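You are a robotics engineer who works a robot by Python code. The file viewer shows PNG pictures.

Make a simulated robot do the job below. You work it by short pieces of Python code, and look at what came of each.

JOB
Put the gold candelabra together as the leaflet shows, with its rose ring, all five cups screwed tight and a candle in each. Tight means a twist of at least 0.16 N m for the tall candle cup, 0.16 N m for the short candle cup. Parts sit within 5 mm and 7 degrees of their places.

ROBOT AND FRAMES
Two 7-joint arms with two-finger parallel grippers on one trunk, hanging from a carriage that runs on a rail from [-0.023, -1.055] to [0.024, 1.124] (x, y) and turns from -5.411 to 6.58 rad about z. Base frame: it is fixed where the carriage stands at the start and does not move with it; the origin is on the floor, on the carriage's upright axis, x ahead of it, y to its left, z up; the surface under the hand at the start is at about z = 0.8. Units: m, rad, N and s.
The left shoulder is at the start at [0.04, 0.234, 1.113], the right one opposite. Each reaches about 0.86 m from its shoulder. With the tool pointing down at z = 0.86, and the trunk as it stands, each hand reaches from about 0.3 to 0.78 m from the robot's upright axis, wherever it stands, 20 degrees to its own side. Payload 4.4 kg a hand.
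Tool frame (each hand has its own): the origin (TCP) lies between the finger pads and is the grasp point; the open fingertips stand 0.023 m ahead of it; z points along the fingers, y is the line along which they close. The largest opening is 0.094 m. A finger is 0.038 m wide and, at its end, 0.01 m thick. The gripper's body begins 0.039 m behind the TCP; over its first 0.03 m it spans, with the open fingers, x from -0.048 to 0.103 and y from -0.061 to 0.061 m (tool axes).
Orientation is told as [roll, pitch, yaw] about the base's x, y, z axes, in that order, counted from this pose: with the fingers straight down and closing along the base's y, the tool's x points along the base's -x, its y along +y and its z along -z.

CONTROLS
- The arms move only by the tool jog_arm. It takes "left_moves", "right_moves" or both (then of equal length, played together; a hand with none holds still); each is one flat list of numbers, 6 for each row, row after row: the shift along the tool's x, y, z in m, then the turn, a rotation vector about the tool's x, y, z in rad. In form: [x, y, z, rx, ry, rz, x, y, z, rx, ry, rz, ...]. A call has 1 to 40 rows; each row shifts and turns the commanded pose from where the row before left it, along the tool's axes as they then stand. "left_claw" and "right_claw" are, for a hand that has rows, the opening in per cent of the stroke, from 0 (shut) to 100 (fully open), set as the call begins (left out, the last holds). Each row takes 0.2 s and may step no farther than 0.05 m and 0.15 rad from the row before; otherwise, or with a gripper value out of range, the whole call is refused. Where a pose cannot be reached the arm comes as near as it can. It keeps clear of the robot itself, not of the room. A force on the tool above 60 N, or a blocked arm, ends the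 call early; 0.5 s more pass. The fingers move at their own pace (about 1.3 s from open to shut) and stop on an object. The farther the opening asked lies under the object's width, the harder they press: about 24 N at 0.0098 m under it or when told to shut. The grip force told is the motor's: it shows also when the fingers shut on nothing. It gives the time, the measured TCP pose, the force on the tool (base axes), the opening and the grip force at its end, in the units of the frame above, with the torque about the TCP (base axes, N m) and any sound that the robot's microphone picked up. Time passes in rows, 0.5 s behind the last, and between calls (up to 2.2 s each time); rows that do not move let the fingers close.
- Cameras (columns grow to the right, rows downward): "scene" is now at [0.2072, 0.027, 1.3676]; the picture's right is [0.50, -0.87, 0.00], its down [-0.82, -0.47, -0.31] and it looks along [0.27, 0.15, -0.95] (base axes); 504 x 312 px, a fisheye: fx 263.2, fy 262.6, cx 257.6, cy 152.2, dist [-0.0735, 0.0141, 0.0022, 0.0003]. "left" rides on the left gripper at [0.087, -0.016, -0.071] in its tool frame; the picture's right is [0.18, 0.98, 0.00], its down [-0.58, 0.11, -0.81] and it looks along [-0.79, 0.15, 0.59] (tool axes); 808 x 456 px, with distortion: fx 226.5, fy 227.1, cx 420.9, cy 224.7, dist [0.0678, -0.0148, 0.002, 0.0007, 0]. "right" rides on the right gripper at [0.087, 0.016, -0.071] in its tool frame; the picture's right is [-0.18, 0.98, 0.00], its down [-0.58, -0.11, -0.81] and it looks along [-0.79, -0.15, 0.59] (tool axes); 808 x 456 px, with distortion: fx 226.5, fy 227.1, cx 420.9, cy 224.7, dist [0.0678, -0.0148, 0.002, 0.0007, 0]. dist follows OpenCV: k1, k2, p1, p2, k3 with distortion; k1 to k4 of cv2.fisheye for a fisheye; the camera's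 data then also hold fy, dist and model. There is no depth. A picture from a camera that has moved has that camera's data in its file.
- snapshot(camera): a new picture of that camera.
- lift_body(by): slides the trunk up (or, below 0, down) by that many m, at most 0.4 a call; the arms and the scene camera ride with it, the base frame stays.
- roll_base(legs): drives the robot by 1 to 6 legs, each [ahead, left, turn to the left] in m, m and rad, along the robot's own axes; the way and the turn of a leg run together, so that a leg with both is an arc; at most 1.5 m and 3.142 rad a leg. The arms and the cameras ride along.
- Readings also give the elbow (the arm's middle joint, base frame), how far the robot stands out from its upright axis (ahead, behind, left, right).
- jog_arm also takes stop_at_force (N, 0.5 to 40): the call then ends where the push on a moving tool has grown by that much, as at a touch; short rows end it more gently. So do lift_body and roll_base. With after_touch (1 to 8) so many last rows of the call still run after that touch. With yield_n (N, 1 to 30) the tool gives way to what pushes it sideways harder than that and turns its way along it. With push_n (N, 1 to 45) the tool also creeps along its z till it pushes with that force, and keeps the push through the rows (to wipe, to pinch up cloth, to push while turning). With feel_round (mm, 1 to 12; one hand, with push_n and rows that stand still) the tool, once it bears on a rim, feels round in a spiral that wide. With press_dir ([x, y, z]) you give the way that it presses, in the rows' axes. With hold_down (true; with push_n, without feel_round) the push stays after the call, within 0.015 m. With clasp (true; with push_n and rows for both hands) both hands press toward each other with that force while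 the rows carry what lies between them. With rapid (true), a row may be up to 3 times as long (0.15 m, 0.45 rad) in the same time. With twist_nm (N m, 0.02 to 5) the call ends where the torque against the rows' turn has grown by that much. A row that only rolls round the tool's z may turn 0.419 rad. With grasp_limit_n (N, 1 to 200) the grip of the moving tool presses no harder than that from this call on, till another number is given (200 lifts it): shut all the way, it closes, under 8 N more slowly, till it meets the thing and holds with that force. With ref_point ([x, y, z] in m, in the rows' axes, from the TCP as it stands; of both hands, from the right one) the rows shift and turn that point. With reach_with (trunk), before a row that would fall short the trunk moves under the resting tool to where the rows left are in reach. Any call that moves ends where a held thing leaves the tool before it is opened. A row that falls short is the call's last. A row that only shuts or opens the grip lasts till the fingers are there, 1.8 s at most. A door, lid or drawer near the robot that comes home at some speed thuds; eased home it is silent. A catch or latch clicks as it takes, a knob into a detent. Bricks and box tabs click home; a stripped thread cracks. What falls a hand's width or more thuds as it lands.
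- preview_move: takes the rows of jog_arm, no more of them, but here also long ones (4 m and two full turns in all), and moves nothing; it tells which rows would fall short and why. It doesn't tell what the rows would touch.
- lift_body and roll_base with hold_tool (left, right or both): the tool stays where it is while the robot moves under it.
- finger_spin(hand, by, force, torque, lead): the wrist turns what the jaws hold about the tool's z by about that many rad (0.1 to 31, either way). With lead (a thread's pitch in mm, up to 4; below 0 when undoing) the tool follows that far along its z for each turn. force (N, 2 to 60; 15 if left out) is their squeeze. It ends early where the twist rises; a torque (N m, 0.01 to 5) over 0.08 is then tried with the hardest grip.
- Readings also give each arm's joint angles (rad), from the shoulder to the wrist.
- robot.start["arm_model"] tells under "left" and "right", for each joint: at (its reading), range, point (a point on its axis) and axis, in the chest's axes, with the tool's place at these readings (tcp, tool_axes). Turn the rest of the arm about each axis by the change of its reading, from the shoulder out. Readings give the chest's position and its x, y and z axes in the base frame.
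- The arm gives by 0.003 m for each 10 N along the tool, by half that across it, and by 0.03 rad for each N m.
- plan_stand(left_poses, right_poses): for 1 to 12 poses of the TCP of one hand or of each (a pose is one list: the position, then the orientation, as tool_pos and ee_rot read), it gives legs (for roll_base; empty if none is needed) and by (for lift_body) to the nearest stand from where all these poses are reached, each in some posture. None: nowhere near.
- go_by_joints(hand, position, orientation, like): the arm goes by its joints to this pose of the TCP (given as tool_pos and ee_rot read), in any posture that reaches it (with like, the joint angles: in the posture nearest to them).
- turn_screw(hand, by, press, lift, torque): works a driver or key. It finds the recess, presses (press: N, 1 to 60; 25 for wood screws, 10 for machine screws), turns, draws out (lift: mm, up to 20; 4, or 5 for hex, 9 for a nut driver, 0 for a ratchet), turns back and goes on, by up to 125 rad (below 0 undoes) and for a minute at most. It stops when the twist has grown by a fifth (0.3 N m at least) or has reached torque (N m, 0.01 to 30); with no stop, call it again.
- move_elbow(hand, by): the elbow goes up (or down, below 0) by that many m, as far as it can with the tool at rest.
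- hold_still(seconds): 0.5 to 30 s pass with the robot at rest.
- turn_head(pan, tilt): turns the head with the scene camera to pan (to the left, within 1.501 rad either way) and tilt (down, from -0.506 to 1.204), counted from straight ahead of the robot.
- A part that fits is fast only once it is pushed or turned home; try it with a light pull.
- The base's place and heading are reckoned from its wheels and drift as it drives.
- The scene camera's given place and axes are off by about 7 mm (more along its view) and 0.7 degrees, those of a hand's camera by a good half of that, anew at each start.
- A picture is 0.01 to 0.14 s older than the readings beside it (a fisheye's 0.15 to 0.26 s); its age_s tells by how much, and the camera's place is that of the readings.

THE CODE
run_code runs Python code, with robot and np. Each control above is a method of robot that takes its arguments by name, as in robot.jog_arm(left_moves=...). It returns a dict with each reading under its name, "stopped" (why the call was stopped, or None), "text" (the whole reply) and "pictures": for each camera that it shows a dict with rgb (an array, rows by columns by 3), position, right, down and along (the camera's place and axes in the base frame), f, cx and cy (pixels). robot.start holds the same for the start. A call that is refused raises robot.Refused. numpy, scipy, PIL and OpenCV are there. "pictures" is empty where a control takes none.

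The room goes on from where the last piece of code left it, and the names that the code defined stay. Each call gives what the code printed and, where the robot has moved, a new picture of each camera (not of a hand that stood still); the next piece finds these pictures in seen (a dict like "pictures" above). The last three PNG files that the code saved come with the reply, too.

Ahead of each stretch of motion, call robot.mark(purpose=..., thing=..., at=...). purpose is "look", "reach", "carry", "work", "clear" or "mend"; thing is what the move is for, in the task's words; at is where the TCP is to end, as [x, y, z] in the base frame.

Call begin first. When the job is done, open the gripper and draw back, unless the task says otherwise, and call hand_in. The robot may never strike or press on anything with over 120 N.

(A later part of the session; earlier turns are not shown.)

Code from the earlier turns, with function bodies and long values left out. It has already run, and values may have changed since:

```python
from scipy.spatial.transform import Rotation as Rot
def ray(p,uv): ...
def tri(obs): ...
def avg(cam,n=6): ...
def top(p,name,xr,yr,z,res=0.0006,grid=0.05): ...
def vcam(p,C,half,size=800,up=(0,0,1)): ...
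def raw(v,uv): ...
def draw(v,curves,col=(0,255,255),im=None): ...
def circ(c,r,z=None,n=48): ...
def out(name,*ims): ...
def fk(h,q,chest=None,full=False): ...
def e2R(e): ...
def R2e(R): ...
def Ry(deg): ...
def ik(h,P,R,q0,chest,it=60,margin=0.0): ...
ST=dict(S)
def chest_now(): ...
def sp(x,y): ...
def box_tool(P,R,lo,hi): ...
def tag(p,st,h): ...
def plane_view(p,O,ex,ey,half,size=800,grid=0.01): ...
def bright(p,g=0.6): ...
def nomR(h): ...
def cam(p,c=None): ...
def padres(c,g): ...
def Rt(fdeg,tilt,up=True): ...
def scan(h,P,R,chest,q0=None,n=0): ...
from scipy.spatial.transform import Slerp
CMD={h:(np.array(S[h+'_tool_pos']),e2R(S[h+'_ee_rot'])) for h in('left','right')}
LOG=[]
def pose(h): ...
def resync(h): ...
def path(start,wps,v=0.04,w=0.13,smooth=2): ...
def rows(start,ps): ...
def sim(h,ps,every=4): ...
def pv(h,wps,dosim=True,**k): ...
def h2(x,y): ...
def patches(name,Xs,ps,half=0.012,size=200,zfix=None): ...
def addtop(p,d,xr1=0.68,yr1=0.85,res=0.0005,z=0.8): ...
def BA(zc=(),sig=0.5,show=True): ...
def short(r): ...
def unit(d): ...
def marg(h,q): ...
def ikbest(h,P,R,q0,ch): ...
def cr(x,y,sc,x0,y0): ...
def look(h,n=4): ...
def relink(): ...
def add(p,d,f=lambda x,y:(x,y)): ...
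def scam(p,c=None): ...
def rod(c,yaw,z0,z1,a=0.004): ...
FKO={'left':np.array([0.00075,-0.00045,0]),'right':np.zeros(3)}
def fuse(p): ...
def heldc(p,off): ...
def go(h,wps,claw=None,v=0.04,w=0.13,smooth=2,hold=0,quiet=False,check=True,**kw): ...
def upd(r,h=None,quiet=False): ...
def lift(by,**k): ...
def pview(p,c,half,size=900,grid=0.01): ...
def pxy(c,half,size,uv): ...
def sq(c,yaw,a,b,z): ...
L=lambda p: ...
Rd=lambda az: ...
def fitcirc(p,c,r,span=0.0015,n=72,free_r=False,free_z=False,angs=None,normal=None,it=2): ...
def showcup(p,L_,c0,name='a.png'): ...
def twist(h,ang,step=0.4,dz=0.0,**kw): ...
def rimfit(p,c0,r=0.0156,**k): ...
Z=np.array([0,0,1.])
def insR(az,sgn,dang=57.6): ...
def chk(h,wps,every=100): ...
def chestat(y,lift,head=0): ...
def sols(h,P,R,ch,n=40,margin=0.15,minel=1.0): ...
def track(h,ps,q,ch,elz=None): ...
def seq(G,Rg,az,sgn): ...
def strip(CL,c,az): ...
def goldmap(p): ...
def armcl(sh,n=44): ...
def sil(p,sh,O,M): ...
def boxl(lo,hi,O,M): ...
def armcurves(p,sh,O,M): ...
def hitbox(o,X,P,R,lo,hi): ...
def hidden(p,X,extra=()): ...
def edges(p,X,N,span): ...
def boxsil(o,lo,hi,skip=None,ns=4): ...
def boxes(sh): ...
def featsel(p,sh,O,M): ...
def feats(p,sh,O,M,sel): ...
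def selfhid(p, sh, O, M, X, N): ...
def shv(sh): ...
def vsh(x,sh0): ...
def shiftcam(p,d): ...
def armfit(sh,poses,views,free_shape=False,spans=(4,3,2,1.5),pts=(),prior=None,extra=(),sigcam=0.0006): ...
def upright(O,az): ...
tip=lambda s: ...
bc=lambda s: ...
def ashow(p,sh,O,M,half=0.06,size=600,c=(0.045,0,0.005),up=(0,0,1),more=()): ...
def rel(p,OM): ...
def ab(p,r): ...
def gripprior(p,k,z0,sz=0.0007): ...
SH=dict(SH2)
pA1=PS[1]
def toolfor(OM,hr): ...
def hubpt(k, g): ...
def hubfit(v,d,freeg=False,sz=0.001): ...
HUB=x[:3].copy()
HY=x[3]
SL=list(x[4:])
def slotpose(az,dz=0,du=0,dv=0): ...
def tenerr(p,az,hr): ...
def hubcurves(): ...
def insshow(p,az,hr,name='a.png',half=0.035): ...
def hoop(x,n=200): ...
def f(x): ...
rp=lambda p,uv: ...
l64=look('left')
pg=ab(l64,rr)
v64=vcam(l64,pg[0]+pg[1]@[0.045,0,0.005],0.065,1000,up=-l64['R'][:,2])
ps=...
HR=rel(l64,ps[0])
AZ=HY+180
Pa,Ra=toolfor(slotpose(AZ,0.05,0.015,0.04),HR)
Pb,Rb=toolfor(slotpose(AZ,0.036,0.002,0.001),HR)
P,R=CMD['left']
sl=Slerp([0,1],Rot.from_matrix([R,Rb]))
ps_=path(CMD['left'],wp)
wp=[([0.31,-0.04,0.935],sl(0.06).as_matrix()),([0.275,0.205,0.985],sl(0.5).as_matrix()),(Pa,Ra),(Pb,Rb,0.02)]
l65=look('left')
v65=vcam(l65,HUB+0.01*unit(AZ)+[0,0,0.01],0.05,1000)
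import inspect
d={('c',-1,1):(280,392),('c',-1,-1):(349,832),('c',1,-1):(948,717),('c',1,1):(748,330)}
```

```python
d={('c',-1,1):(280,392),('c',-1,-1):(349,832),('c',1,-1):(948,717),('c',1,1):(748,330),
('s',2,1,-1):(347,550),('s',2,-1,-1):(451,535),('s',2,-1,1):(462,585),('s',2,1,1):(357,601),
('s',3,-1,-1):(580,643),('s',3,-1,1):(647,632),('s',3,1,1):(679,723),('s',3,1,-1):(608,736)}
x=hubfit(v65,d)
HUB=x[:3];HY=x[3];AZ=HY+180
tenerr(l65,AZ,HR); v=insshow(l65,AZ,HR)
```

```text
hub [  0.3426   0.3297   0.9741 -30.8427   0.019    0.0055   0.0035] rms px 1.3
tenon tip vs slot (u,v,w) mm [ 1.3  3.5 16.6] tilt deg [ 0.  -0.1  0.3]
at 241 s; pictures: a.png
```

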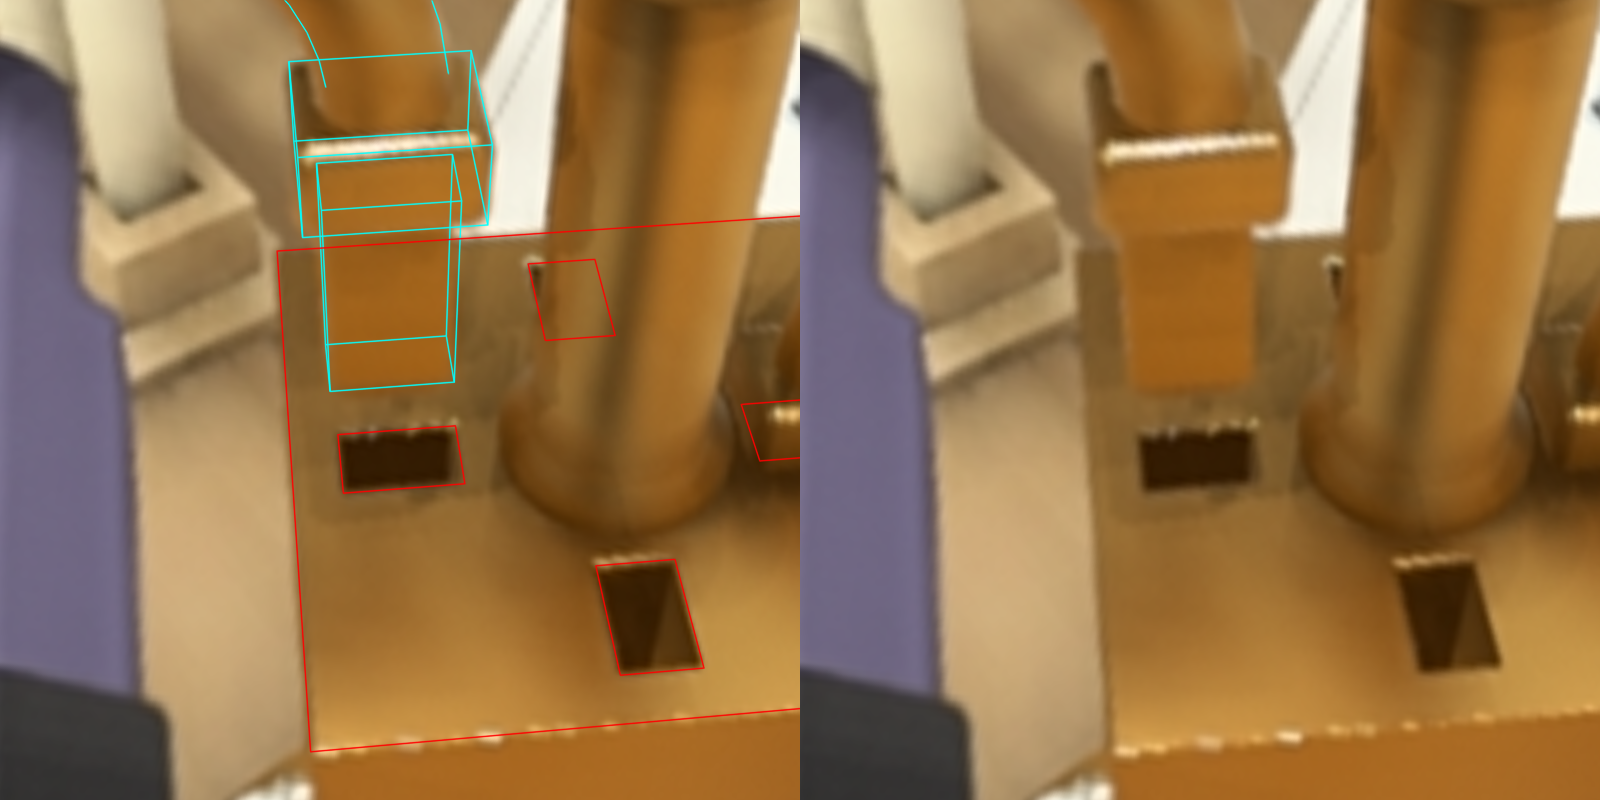

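```python
h='left'
Pt,Rr=toolfor(slotpose(AZ,0.0220),HR)
Pc=Pt+(CMD[h][0]-l65['P']); Rc=(CMD[h][1]@l65['R'].T)@Rr
robot.mark(purpose='carry',thing='candelabra arm',at=list(map(float,Pc-[0,0,0.022])))
go(h,[(Pc,Rc)],v=0.008,hold=1)
l66=look(h); tenerr(l66,AZ,HR); v66=insshow(l66,AZ,HR)
```

```text
t 242.4  chest z 1.2613
  left [0.2773, 0.3458, 0.9964] [-1.617, 0.941, 2.593] F [0.3, 0.4, -0.3] T [-0.04, -0.01, -0.01] w 0.0107 24.2 q [ 1.36  1.43 -2.2   1.87 -0.46 -1.51 -1.42]
  err [-2.3 -1.7  0.5] [ 0.0006  0.0011 -0.0001]
left pic 83 tool-cmd [-2.3 -1.7  0.5] cam-cmd [-1.5 -1.7 -0.6] fk-cmd [-1.2 -1.1 -0.2]
tenon tip vs slot (u,v,w) mm [0.6 1.3 2.5] tilt deg [ 0.  -0.  -0.3]
at 242 s; pictures: scene, left, a.png
```

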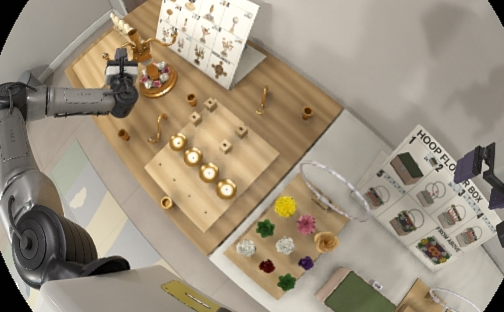

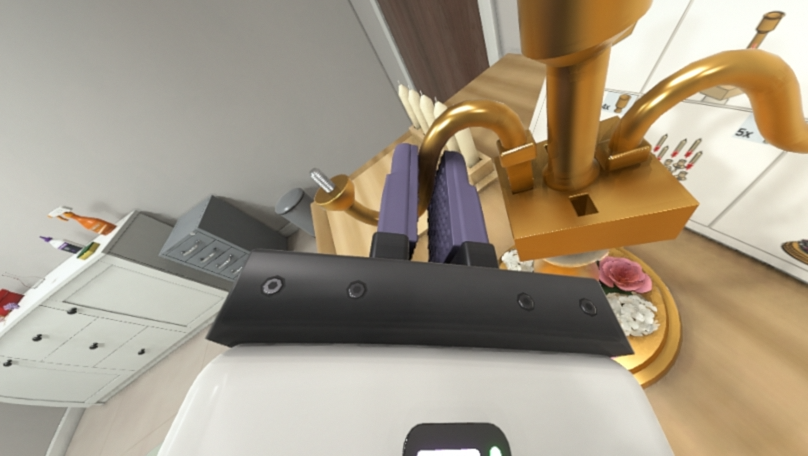

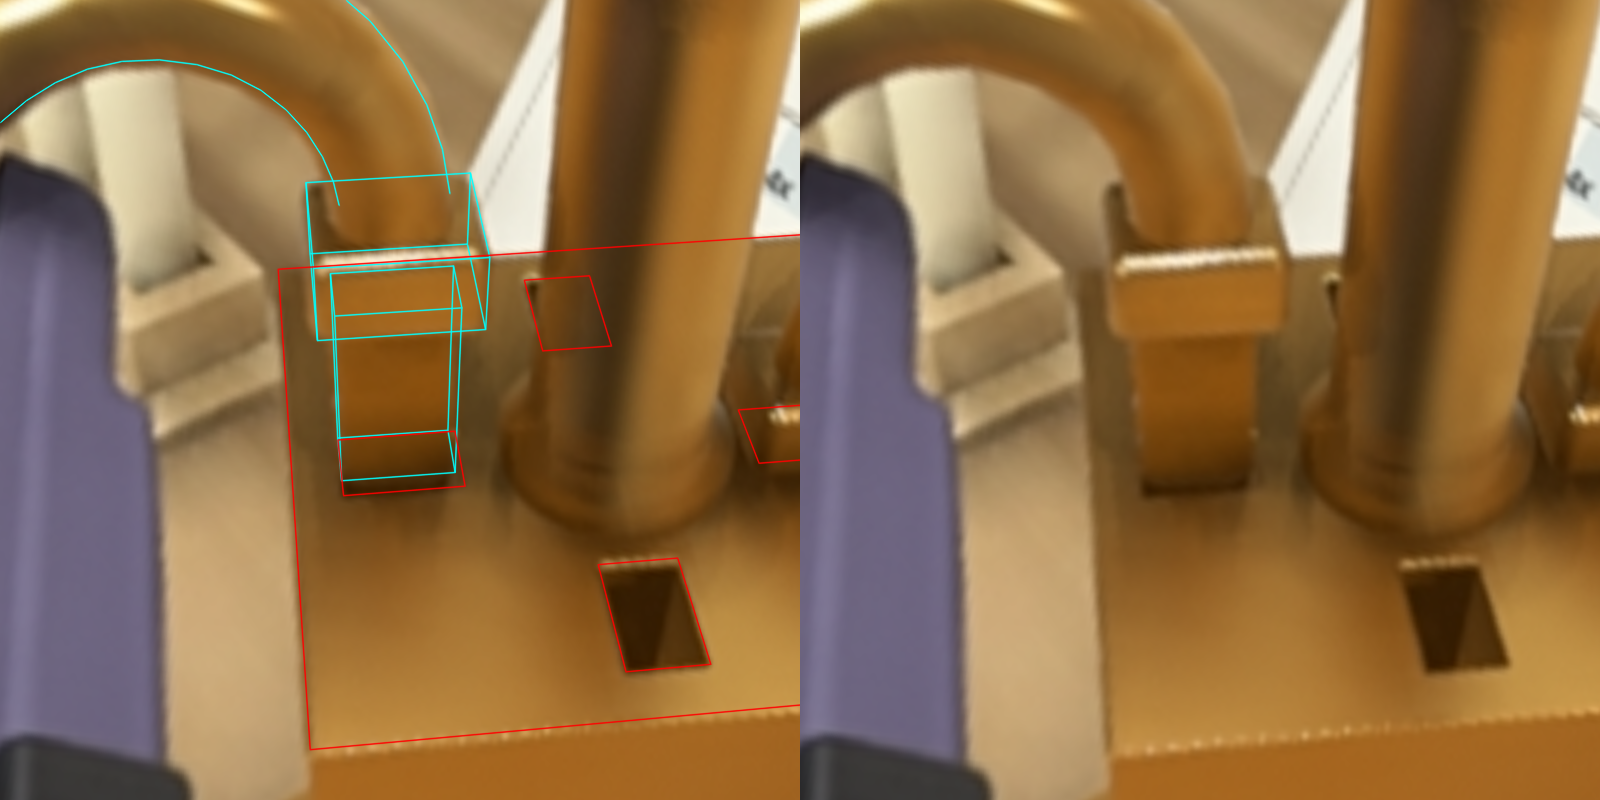

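```python
u=unit(AZ); vv=np.cross(Z,u)
P0,R0=CMD[h]
P1=P0-0.0005*u-0.0012*vv+[0,0,-0.0008]
P2=P1+[0,0,-0.0215]
robot.mark(purpose='carry',thing='candelabra arm',at=list(map(float,P2)))
go(h,[(P1,R0,0.002),(P2,R0,0.0035)],smooth=0,stop_at_force=7)
l67=look(h); tenerr(l67,AZ,HR); v67=insshow(l67,AZ,HR)
```

```text
t 244.6 STOP stopped in row 7 (left hand): the force on the tool changed by as much as was asked; the commanded pose now li chest z 1.2612
  left [0.2786, 0.3455, 0.9772] [-1.622, 0.943, 2.588] F [-0.7, 0.0, 2.2] T [0.02, -0.13, 0.02] w 0.0107 24.0 q [ 1.31  1.38 -2.2   1.82 -0.46 -1.53 -1.36]
  err [-2.  -2.8  0. ] [ 1.3724  1.5401 -1.9553]
left pic 84 tool-cmd [-2.  -2.8  0. ] cam-cmd [50.4  8.9 45.9] fk-cmd [-1.3 -1.6 -1.7]
tenon tip vs slot (u,v,w) mm [ 15.2   6.2 -24.5] tilt deg [-11.1 -57.9 -56.3]
at 245 s; pictures: scene, left, a.png
```

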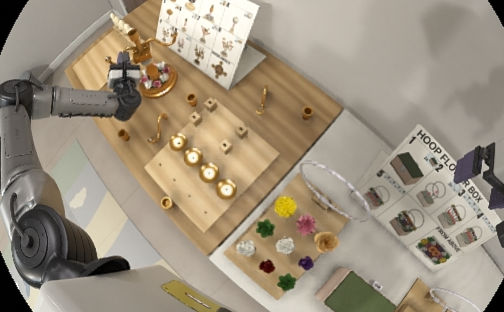

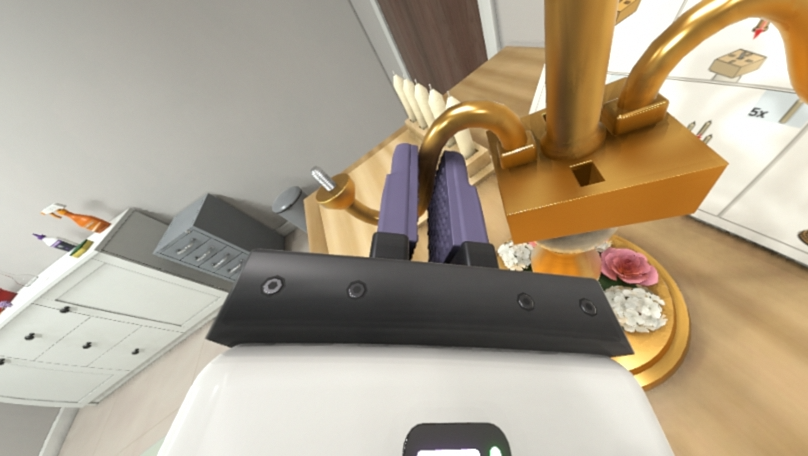

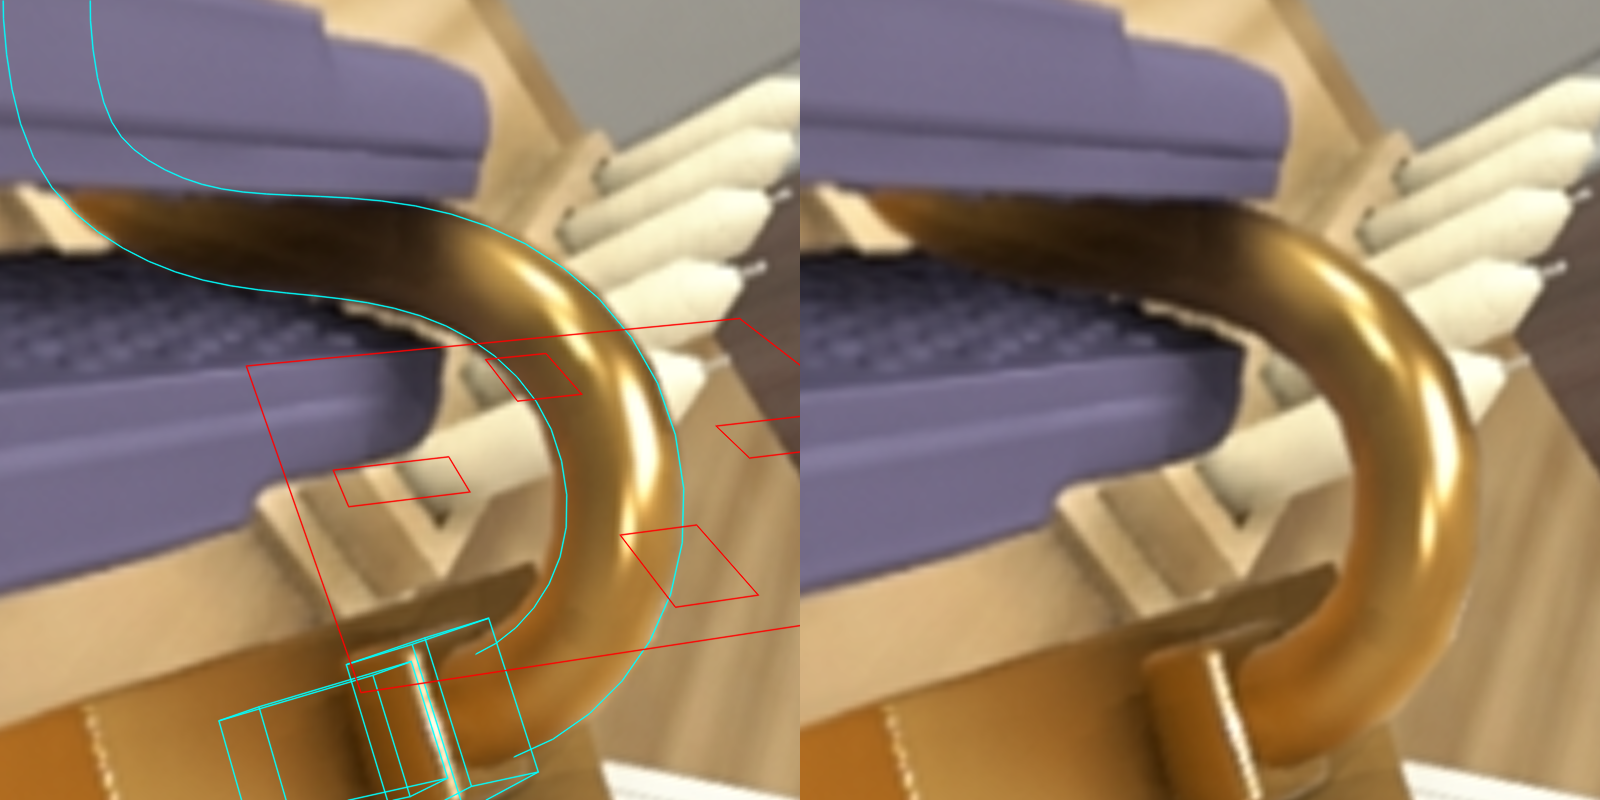

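```python
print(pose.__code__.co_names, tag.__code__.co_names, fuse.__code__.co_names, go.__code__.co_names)
Rcmd=R0.copy()
R0=np.diag([-1.,1,-1])
print(pose(h)[1], CMD[h])
print(ST['stopped'])
import types
used=set()
def names(c):
    s=set(c.co_names)
    for k in c.co_consts:
        if isinstance(k,types.CodeType): s|=names(k)
    return s
for n,f in list(globals().items()):
    if isinstance(f,types.FunctionType) and f.__globals__ is globals(): used|=names(f.__code__)
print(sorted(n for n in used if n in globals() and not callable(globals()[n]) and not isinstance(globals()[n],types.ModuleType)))
```

```text
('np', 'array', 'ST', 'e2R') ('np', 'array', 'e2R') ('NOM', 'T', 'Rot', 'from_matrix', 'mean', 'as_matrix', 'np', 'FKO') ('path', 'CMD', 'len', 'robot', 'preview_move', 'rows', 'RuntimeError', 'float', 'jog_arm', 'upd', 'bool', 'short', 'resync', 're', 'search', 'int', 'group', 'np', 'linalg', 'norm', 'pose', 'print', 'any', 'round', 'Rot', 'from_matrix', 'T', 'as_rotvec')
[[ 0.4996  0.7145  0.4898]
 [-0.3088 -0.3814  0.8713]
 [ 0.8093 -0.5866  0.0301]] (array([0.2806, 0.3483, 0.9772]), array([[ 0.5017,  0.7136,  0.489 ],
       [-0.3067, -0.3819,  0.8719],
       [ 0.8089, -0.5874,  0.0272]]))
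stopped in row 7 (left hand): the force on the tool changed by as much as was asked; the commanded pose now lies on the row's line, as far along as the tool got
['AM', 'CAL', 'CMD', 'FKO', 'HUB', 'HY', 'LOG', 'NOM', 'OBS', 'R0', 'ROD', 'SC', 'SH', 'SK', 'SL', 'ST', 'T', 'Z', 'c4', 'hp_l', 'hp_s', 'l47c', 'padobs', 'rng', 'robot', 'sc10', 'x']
at 245 s; pictures: none, as the robot has not moved
```

```python
print(FKO)
LOG.pop()
l67=look(h); tenerr(l67,AZ,HR); v67=insshow(l67,AZ,HR)
```

```text
{'left': array([ 0.0008, -0.0004,  0.    ]), 'right': array([0., 0., 0.])}
left pic 84 tool-cmd [-2.  -2.8  0. ] cam-cmd [-2.7 -2.  -0.1] fk-cmd [-1.3 -1.6 -1.7]
tenon tip vs slot (u,v,w) mm [  0.    0.9 -16. ] tilt deg [-0.2  0.2 -0.3]
at 245 s; pictures: a.png
```

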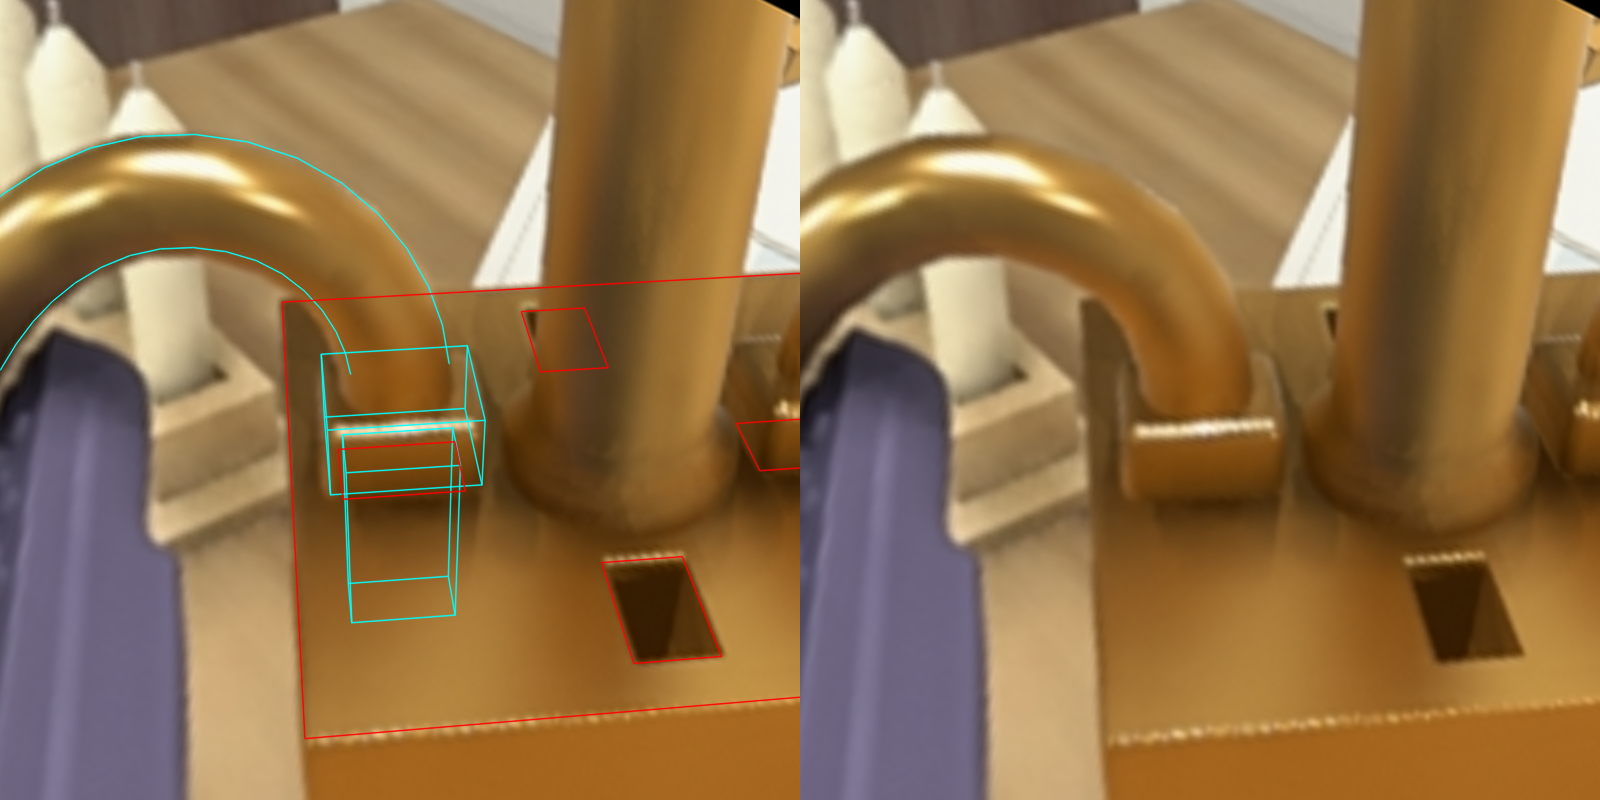

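```python
Pa,Ra=CMD[h]
robot.mark(purpose='work',thing='candelabra arm',at=list(map(float,Pa+[0,0,-0.0035])))
go(h,[(Pa+[0,0,-0.0035]-0.0005*vv,Ra,0.0012)],smooth=0,hold=2)
l68=look(h); tenerr(l68,AZ,HR); v68=insshow(l68,AZ,HR)
```

```text
t 245.8  chest z 1.2638
  left [0.2795, 0.3472, 0.9761] [-1.635, 0.952, 2.575] F [-2.7, -2.2, 8.1] T [0.05, -0.45, -0.06] w 0.0107 24.1 q [ 1.22  1.39 -2.11  1.81 -0.48 -1.52 -1.36]
  err [-1.4 -1.5  2.4] [ 0.0037 -0.0138 -0.0035]
left pic 85 tool-cmd [-1.4 -1.5  2.4] cam-cmd [-2.9 -2.3  2.6] fk-cmd [-3.  -1.4  2.5]
tenon tip vs slot (u,v,w) mm [ -0.1  -0.1 -16.4] tilt deg [-0.6  0.7 -0.5]
at 246 s; pictures: scene, a.png
```

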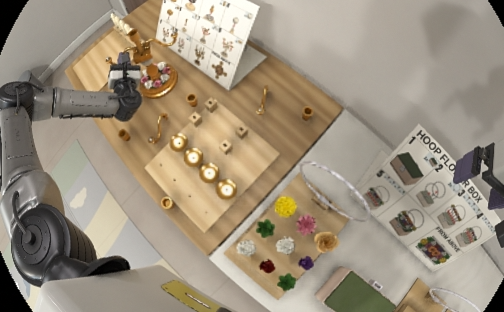

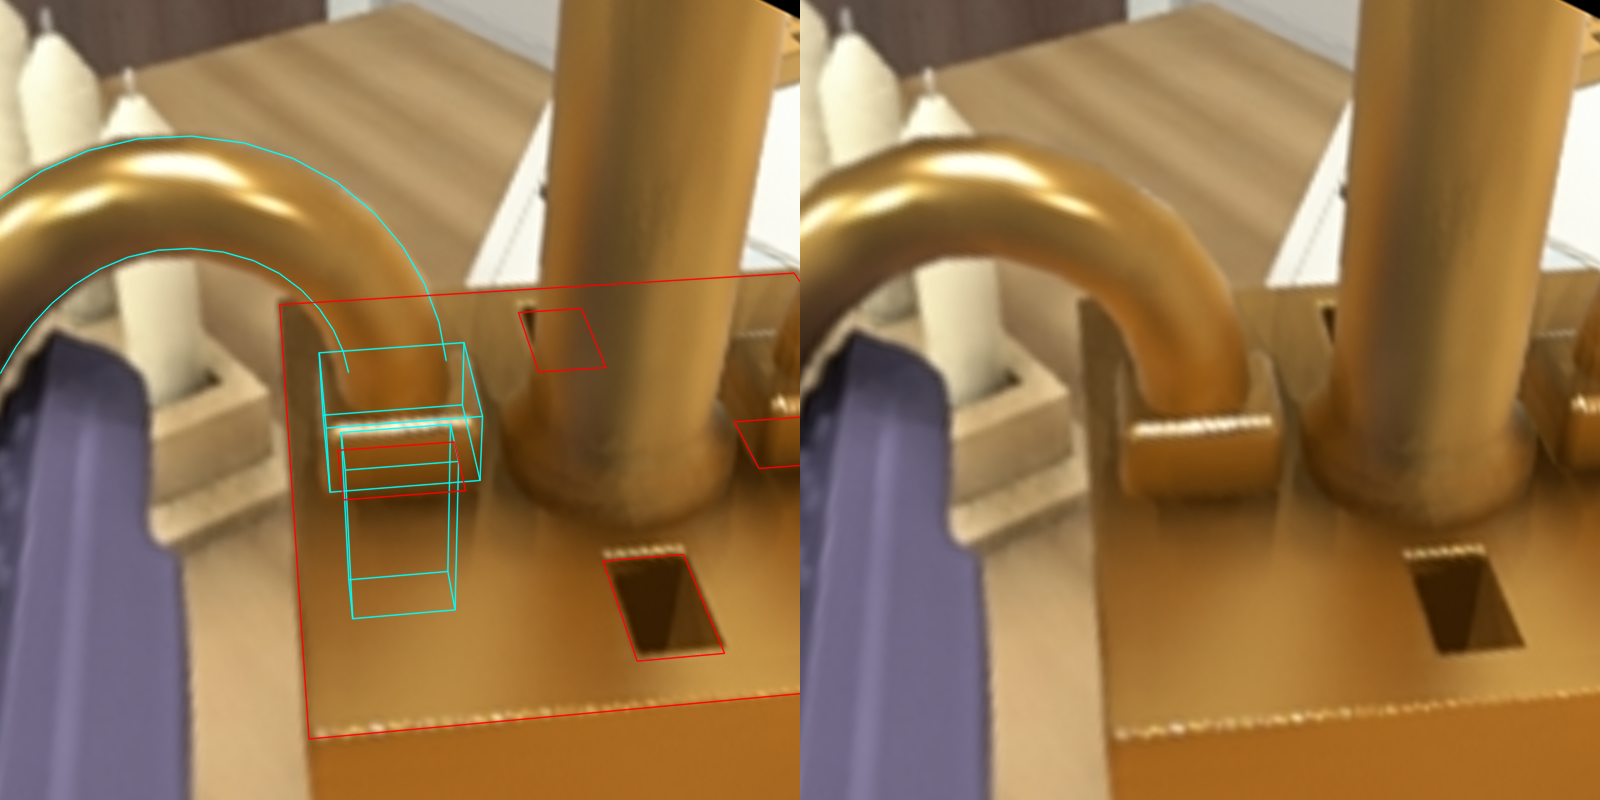

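```python
v=vcam(l68,HUB+[0,0,0.004],0.04,1200)
im=draw(v,hubcurves(),(255,0,0))
im=draw(v,armcurves(v,SH,*slotpose(HY)),(0,255,255),im)
im=draw(v,armcurves(v,SH,*slotpose(AZ)),(0,255,255),im)
out('a.png',im); out('b.png',v)
print({k:SH[k] for k in SH if np.ndim(SH[k])==0})
```

```text
{'r': np.float64(0.0042068075612715465), 'ta': np.float64(0.005030846529022518), 'tb': np.float64(0.002618074765989047), 'tl': np.float64(0.0192062468667127), 'sa': np.float64(0.006533963620470572), 'sb': np.float64(0.005347999026153833), 'sh': np.float64(0.0071425187408728505), 'br': np.float64(0.01017996553554912), 'sl': np.float64(0.011845664773336236)}
at 246 s; pictures: a.png, b.png
```

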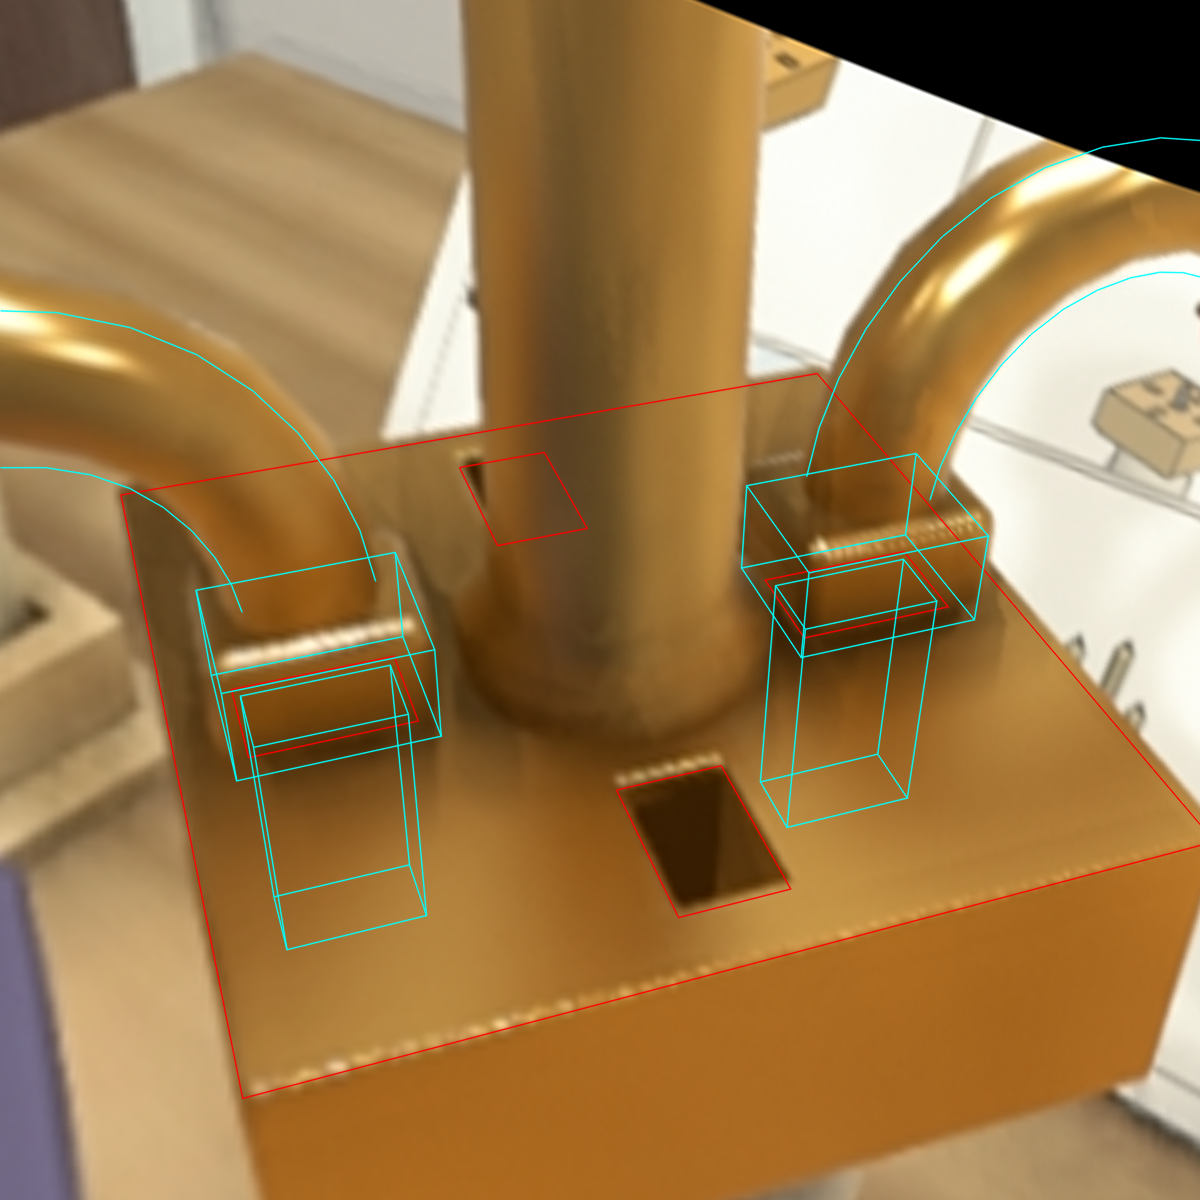

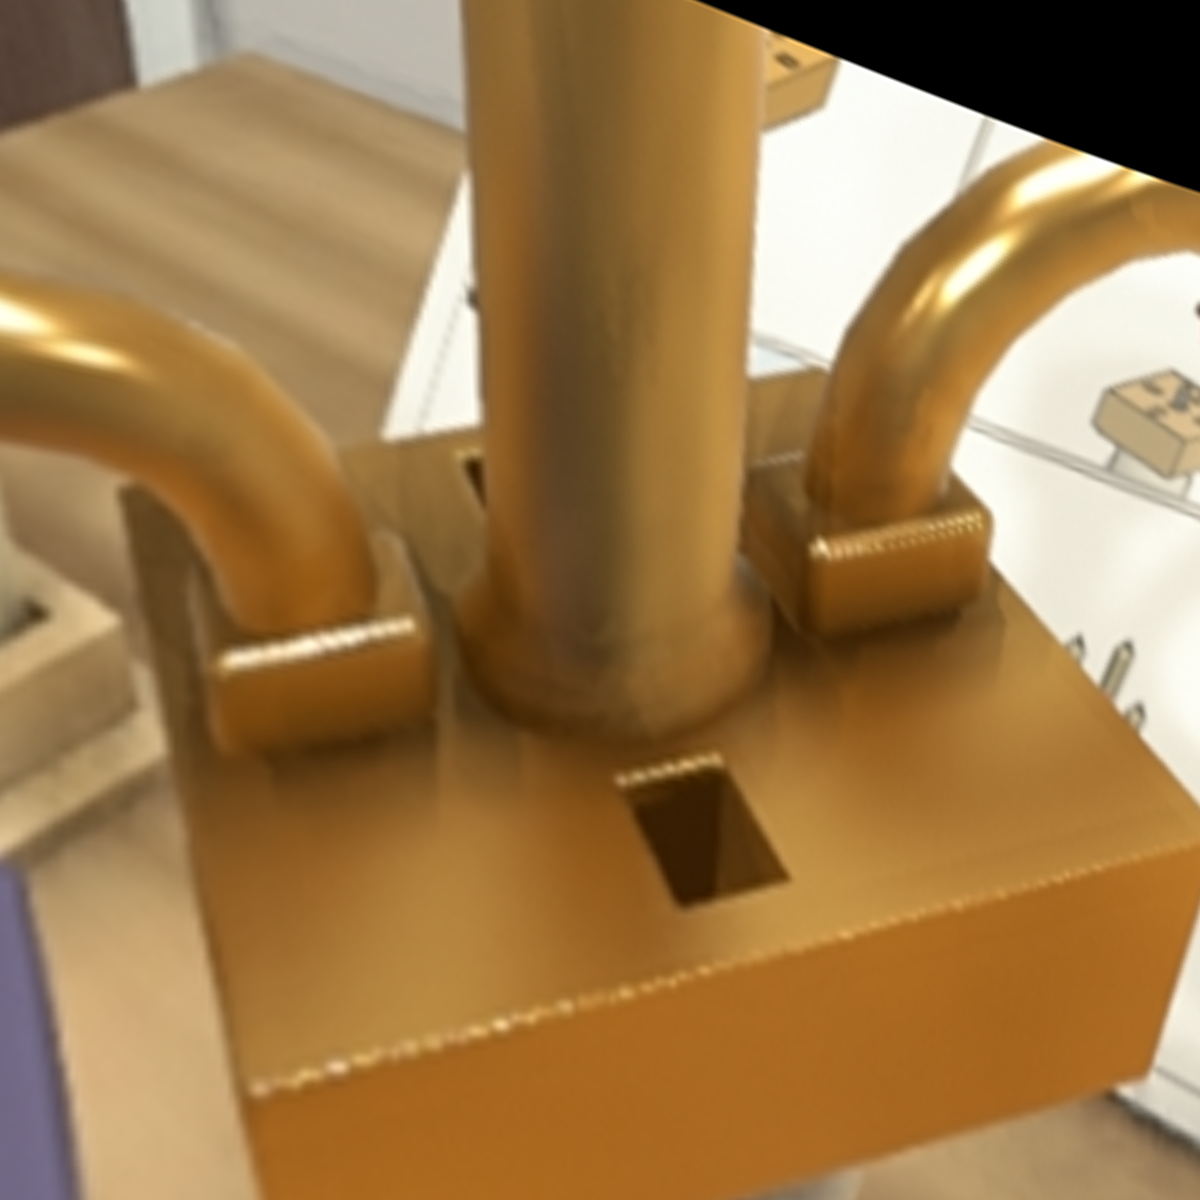

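```python
Pa,Ra=CMD[h]
Pa=Pa+[0,0,0.002]
print(pA1)
azA1=np.degrees(np.arctan2(pA1[1][1,0],pA1[1][0,0])); print(azA1)
G1=pA1[0]+pA1[1]@[0.055,0,0.006]
W=[(Pa,Ra,0.002),(Pa-0.07*Ra[:,2],Ra,0.025),(G1+[0,0,0.075],Rd(azA1),0.035)]
chk(h,W,3)
print(np.degrees(Rot.from_matrix(Rd(azA1)@Ra.T).magnitude()))
print([j['range'] for j in robot.start['arm_model']['left']['joints']] if 'joints' in robot.start['arm_model']['left'] else robot.start['arm_model']['left'])
```

```text
(array([0.2664, 0.1782, 0.8199]), array([[-0.9085,  0.4165,  0.0337],
       [-0.4159, -0.9091,  0.0242],
       [ 0.0407,  0.0079,  0.9991]]))
-155.4040682789598
0 [0.2809 0.3487 0.9742] [ 1.22  1.38 -2.11  1.8  -0.46 -1.51 -1.37] 0.0 elbow [-0.01  0.26  1.22]
3 [0.2567 0.3054 0.9743] [ 1.19  1.4  -2.13  1.95 -0.49 -1.65 -1.39] 0.0 elbow [-0.01  0.26  1.22]
6 [0.2439 0.2757 0.9674] [ 1.14  1.32 -2.07  2.   -0.31 -1.9  -1.2 ] 0.0 elbow [0.01 0.26 1.2 ]
9 [0.2402 0.2593 0.9586] [ 0.13  1.15 -0.76  1.99 -0.41 -1.98 -1.33] 0.0 elbow [-0.04  0.23  1.1 ]
12 [0.2365 0.2429 0.9498] [-0.07  0.73 -0.2   1.97 -0.65 -1.97 -1.51] 0.0 elbow [-0.06  0.13  0.98]
15 [0.2328 0.2265 0.9411] [-0.01  0.4   0.08  1.95 -0.8  -1.96 -1.53] 0.0 elbow [-0.02  0.04  0.92]
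18 [0.2291 0.2101 0.9323] [ 0.1   0.14  0.31  1.96 -0.87 -1.96 -1.48] 0.0 elbow [ 0.03 -0.04  0.9 ]
21 [0.2253 0.1937 0.9235] [ 0.21 -0.03  0.52  1.98 -0.86 -1.98 -1.37] 0.0 elbow [ 0.08 -0.08  0.9 ]
24 [0.2216 0.1773 0.9148] [ 0.35 -0.18  0.77  2.02 -0.82 -1.98 -1.27] 0.0 elbow [ 0.14 -0.12  0.92]
27 [0.2179 0.1609 0.906 ] [ 0.49 -0.28  1.04  2.08 -0.72 -1.98 -1.17] 0.0 elbow [ 0.18 -0.15  0.95]
29 [0.2167 0.1555 0.9031] [ 0.54 -0.3   1.13  2.1  -0.68 -1.98 -1.14] 0.0001 elbow [ 0.2  -0.15  0.96]
left hand would fall short: row 29 (row 29: the arm would meet the robot's body; short by 0.005 m and 0.087 rad; another posture of the arm reaches the last pose; with reach_with the robot looks for a place from which the rows are in reach)
179.90854546258583
{'at': [1.79176, 1.39975, -1.30202, 1.92754, 1.79193, -2.0101, 0.58346], 'range': [[-1.15192, 2.96706], [-0.40143, 2.56563], [-2.56563, 2.56563], [0.03491, 2.51327], [-2.86234, 2.86234], [-2.00713, 2.00713], [-3.00197, 3.00197]], 'point': [[0.04, 0.1614, 0.0], [0.04, 0.2343, 0.0], [0.0587, 0.3451, 0.0042], [0.1293, 0.5983, 0.0286], [0.2224, 0.5735, 0.0791], [0.3898, 0.4633, 0.1731], [0.3898, 0.4633, 0.1181]], 'axis': [[0.0, -1.0, 0.0], [-0.2192, 0.0, 0.9757], [-0.166, -0.9854, -0.0373], [0.4666, -0.0452, -0.8833], [-0.756, 0.4979, -0.4248], [-0.5502, -0.8351, 0.0004], [0.0006, 0.0001, 1.0]], 'slides': [False, False, False, False, False, False, False], 'tcp': [0.3897, 0.4633, 0.0111], 'tool_axes': [[-1.0, -0.0009, 0.0006], [-0.0009, 1.0, -0.0001], [-0.0006, -0.0001, -1.0]]}
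at 246 s; pictures: scene
```

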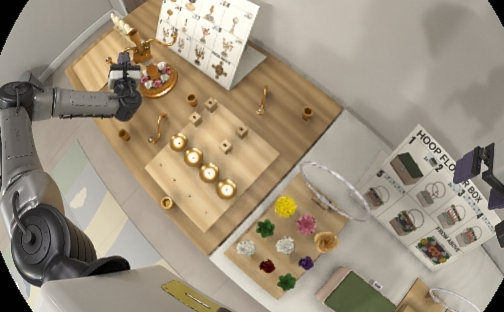

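```python
def Rz(a): return Rot.from_rotvec([0,0,np.radians(a)]).as_matrix()
def roll(R,a): return R@Rz(a)
Pm=Pa-0.07*Ra[:,2]; Pe=G1+[0,0,0.075]
for sgn in (1,-1):
    # camera azimuth from 25 to -155 (sgn=1: via 115)
    f=61; M=Rt(f,45); mid=Rot.from_rotvec(np.radians(-36+sgn*90)*-M[:,2]).as_matrix()@M
    W=[(Pa,Ra,0.002),(Pm,Ra,0.025),((Pm+Pe)/2+[0,0,0.01],mid,0.035),(Pe,Rd(azA1),0.035)]
    print(sgn); chk(h,W,4)
```

```text
1
0 [0.2809 0.3487 0.9742] [ 1.22  1.38 -2.11  1.8  -0.46 -1.51 -1.37] 0.0 elbow [-0.01  0.26  1.22]
4 [0.2488 0.2906 0.9733] [ 1.18  1.4  -2.13  2.   -0.48 -1.7  -1.37] 0.0 elbow [-0.02  0.26  1.21]
8 [0.2421 0.2677 0.9661] [ 1.17  1.4  -2.04  2.1  -0.21 -1.72 -1.02] 0.0 elbow [-0.01  0.26  1.21]
12 [0.2377 0.2483 0.9587] [ 1.17  1.44 -1.95  2.18  0.03 -1.61 -0.65] 0.0 elbow [-0.02  0.26  1.22]
16 [0.2333 0.2289 0.9513] [ 1.17  1.51 -1.89  2.23  0.21 -1.4  -0.29] 0.0 elbow [-0.05  0.26  1.23]
20 [0.2289 0.2094 0.9401] [ 1.19  1.5  -1.86  2.23  0.45 -1.36  0.06] 0.0 elbow [-0.04  0.26  1.23]
24 [0.2244 0.1898 0.9266] [ 1.19  1.46 -1.81  2.19  0.76 -1.35  0.41] 0.0 elbow [-0.03  0.26  1.23]
28 [0.22   0.1702 0.9132] [ 1.18  1.47 -1.78  2.13  1.03 -1.22  0.72] 0.0 elbow [-0.03  0.26  1.23]
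32 [0.2167 0.1555 0.9031] [ 1.16  1.49 -1.78  2.1   1.2  -1.06  0.93] 0.0001 elbow [-0.04  0.26  1.23]
every row is in reach
-1
0 [0.2809 0.3487 0.9742] [ 1.22  1.38 -2.11  1.8  -0.46 -1.51 -1.37] 0.0 elbow [-0.01  0.26  1.22]
4 [0.2488 0.2905 0.9733] [ 1.19  1.41 -2.14  2.   -0.51 -1.68 -1.44] 0.0 elbow [-0.02  0.26  1.22]
8 [0.2421 0.2676 0.9661] [ 1.25  1.5  -2.17  2.12 -0.47 -1.44 -1.91] 0.0 elbow [-0.05  0.26  1.23]
12 [0.2377 0.2481 0.9586] [ 1.31  1.57 -2.15  2.2  -0.24 -1.25 -2.49] 0.0 elbow [-0.07  0.26  1.24]
16 [0.2333 0.2286 0.9512] [ 1.29  1.54 -2.08  2.24  0.06 -1.27 -3.  ] 0.017 elbow [-0.06  0.26  1.24]
17 [0.2322 0.2238 0.9492] [ 1.25  1.49 -2.09  2.24  0.06 -1.32 -3.  ] 0.0433 elbow [-0.04  0.26  1.23]
18 [0.2311 0.2189 0.9465] [ 1.24  1.46 -2.14  2.23  0.02 -1.32 -3.  ] 0.067 elbow [-0.03  0.26  1.23]
19 [0.2299 0.214  0.9433] [ 1.23  1.45 -2.19  2.21 -0.06 -1.25 -3.  ] 0.0883 elbow [-0.03  0.26  1.22]
20 [0.2288 0.2091 0.9399] [ 1.22  1.45 -2.24  2.18 -0.16 -1.16 -3.  ] 0.1082 elbow [-0.03  0.26  1.22]
21 [0.2277 0.2043 0.9366] [ 1.22  1.46 -2.29  2.14 -0.27 -1.02 -3.  ] 0.1266 elbow [-0.04  0.26  1.22]
22 [0.2266 0.1994 0.9332] [ 1.23  1.5  -2.32  2.07 -0.41 -0.82 -3.  ] 0.1426 elbow [-0.05  0.26  1.23]
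23 [0.2255 0.1945 0.9299] [ 1.24  1.55 -2.33  1.99 -0.57 -0.57 -3.  ] 0.155 elbow [-0.07  0.26  1.23]
24 [0.2244 0.1896 0.9265] [ 0.75  1.73 -1.77  2.01 -0.75 -0.24 -3.  ] 0.1539 elbow [-0.12  0.25  1.28]
25 [0.2233 0.1847 0.9232] [ 0.7   1.75 -1.67  1.97 -0.85 -0.04 -3.  ] 0.1554 elbow [-0.12  0.25  1.29]
26 [0.2222 0.1799 0.9198] [ 0.64  1.75 -1.53  1.92 -1.    0.2  -2.88] 0.1521 elbow [-0.11  0.25  1.29]
27 [0.2211 0.175  0.9165] [ 0.64  1.73 -1.48  1.91 -1.12  0.35 -2.82] 0.1452 elbow [-0.11  0.25  1.29]
28 [0.22   0.1701 0.9131] [ 0.59  1.56 -1.22  2.15 -2.15  0.95 -1.79] 0.0 elbow [-0.07  0.26  1.24]
32 [0.2167 0.1555 0.9031] [ 0.62  1.49 -1.21  2.1  -1.96  1.11 -2.23] 0.0001 elbow [-0.05  0.26  1.22]
left hand would fall short: row 31, 33 (row 31: joint 2, 7 at its end (1 is at the shoulder); short by 0.004 m and 0.07 rad; another posture of the arm reaches the last pose; with reach_with the robot looks for a place from which the rows are in reach)
at 246 s; pictures: scene
```

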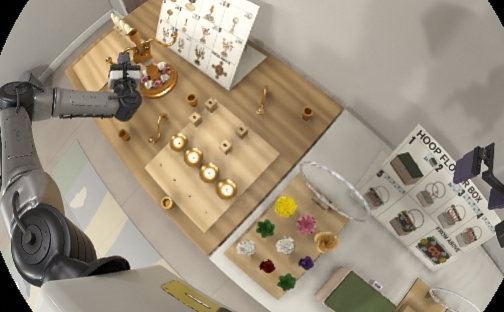

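```python
f=61; M=Rt(f,45); mid=Rot.from_rotvec(np.radians(-36+90)*-M[:,2]).as_matrix()@M
robot.mark(purpose='clear',thing='candelabra arm',at=list(map(float,Pm)))
go(h,[(Pa,Ra,0.0007),(Pa-0.035*Ra[:,2],Ra,0.018)],claw=24,smooth=0)
robot.mark(purpose='reach',thing='candelabra arm',at=list(map(float,G1)))
Pe=G1+[0,0,0.06]
go(h,[(Pm,Ra,0.025),((Pm+Pe)/2+[0,0,0.015],mid,0.035),(Pe,Rd(azA1),0.035)],claw=40,w=0.145,hold=1)
l69=look(h)
out('a.png',ashow(l69,SH,*pA1,size=900,up=-unit(azA1)))
```

```text
t 248.6  chest z 1.2637
  left [0.2607, 0.3175, 0.9741] [-1.614, 0.939, 2.594] F [0.7, 0.8, -0.3] T [0.0, -0.02, 0.03] w 0.023 0.0 q [ 1.19  1.4  -2.11  1.92 -0.49 -1.61 -1.4 ]
  err [-3.1 -0.7 -0.6] [ 0.0001  0.0037 -0.0015]
t 254.6  chest z 1.2667
  left [0.216, 0.153, 0.8885] [-0.002, 0.004, 0.429] F [-0.1, -0.7, 0.4] T [0.03, 0.01, 0.0] w 0.0377 0.0 q [ 1.04  1.47 -1.7   2.07  1.17 -1.03  0.94]
  err [-0.7 -2.5  0.4] [-0.0035  0.0028 -0.0003]
left pic 86 tool-cmd [-0.7 -2.5  0.4] cam-cmd [-0.9 -3.3  0.6] fk-cmd [-0.4 -2.9  0.4]
at 255 s; pictures: scene, left, a.png
```

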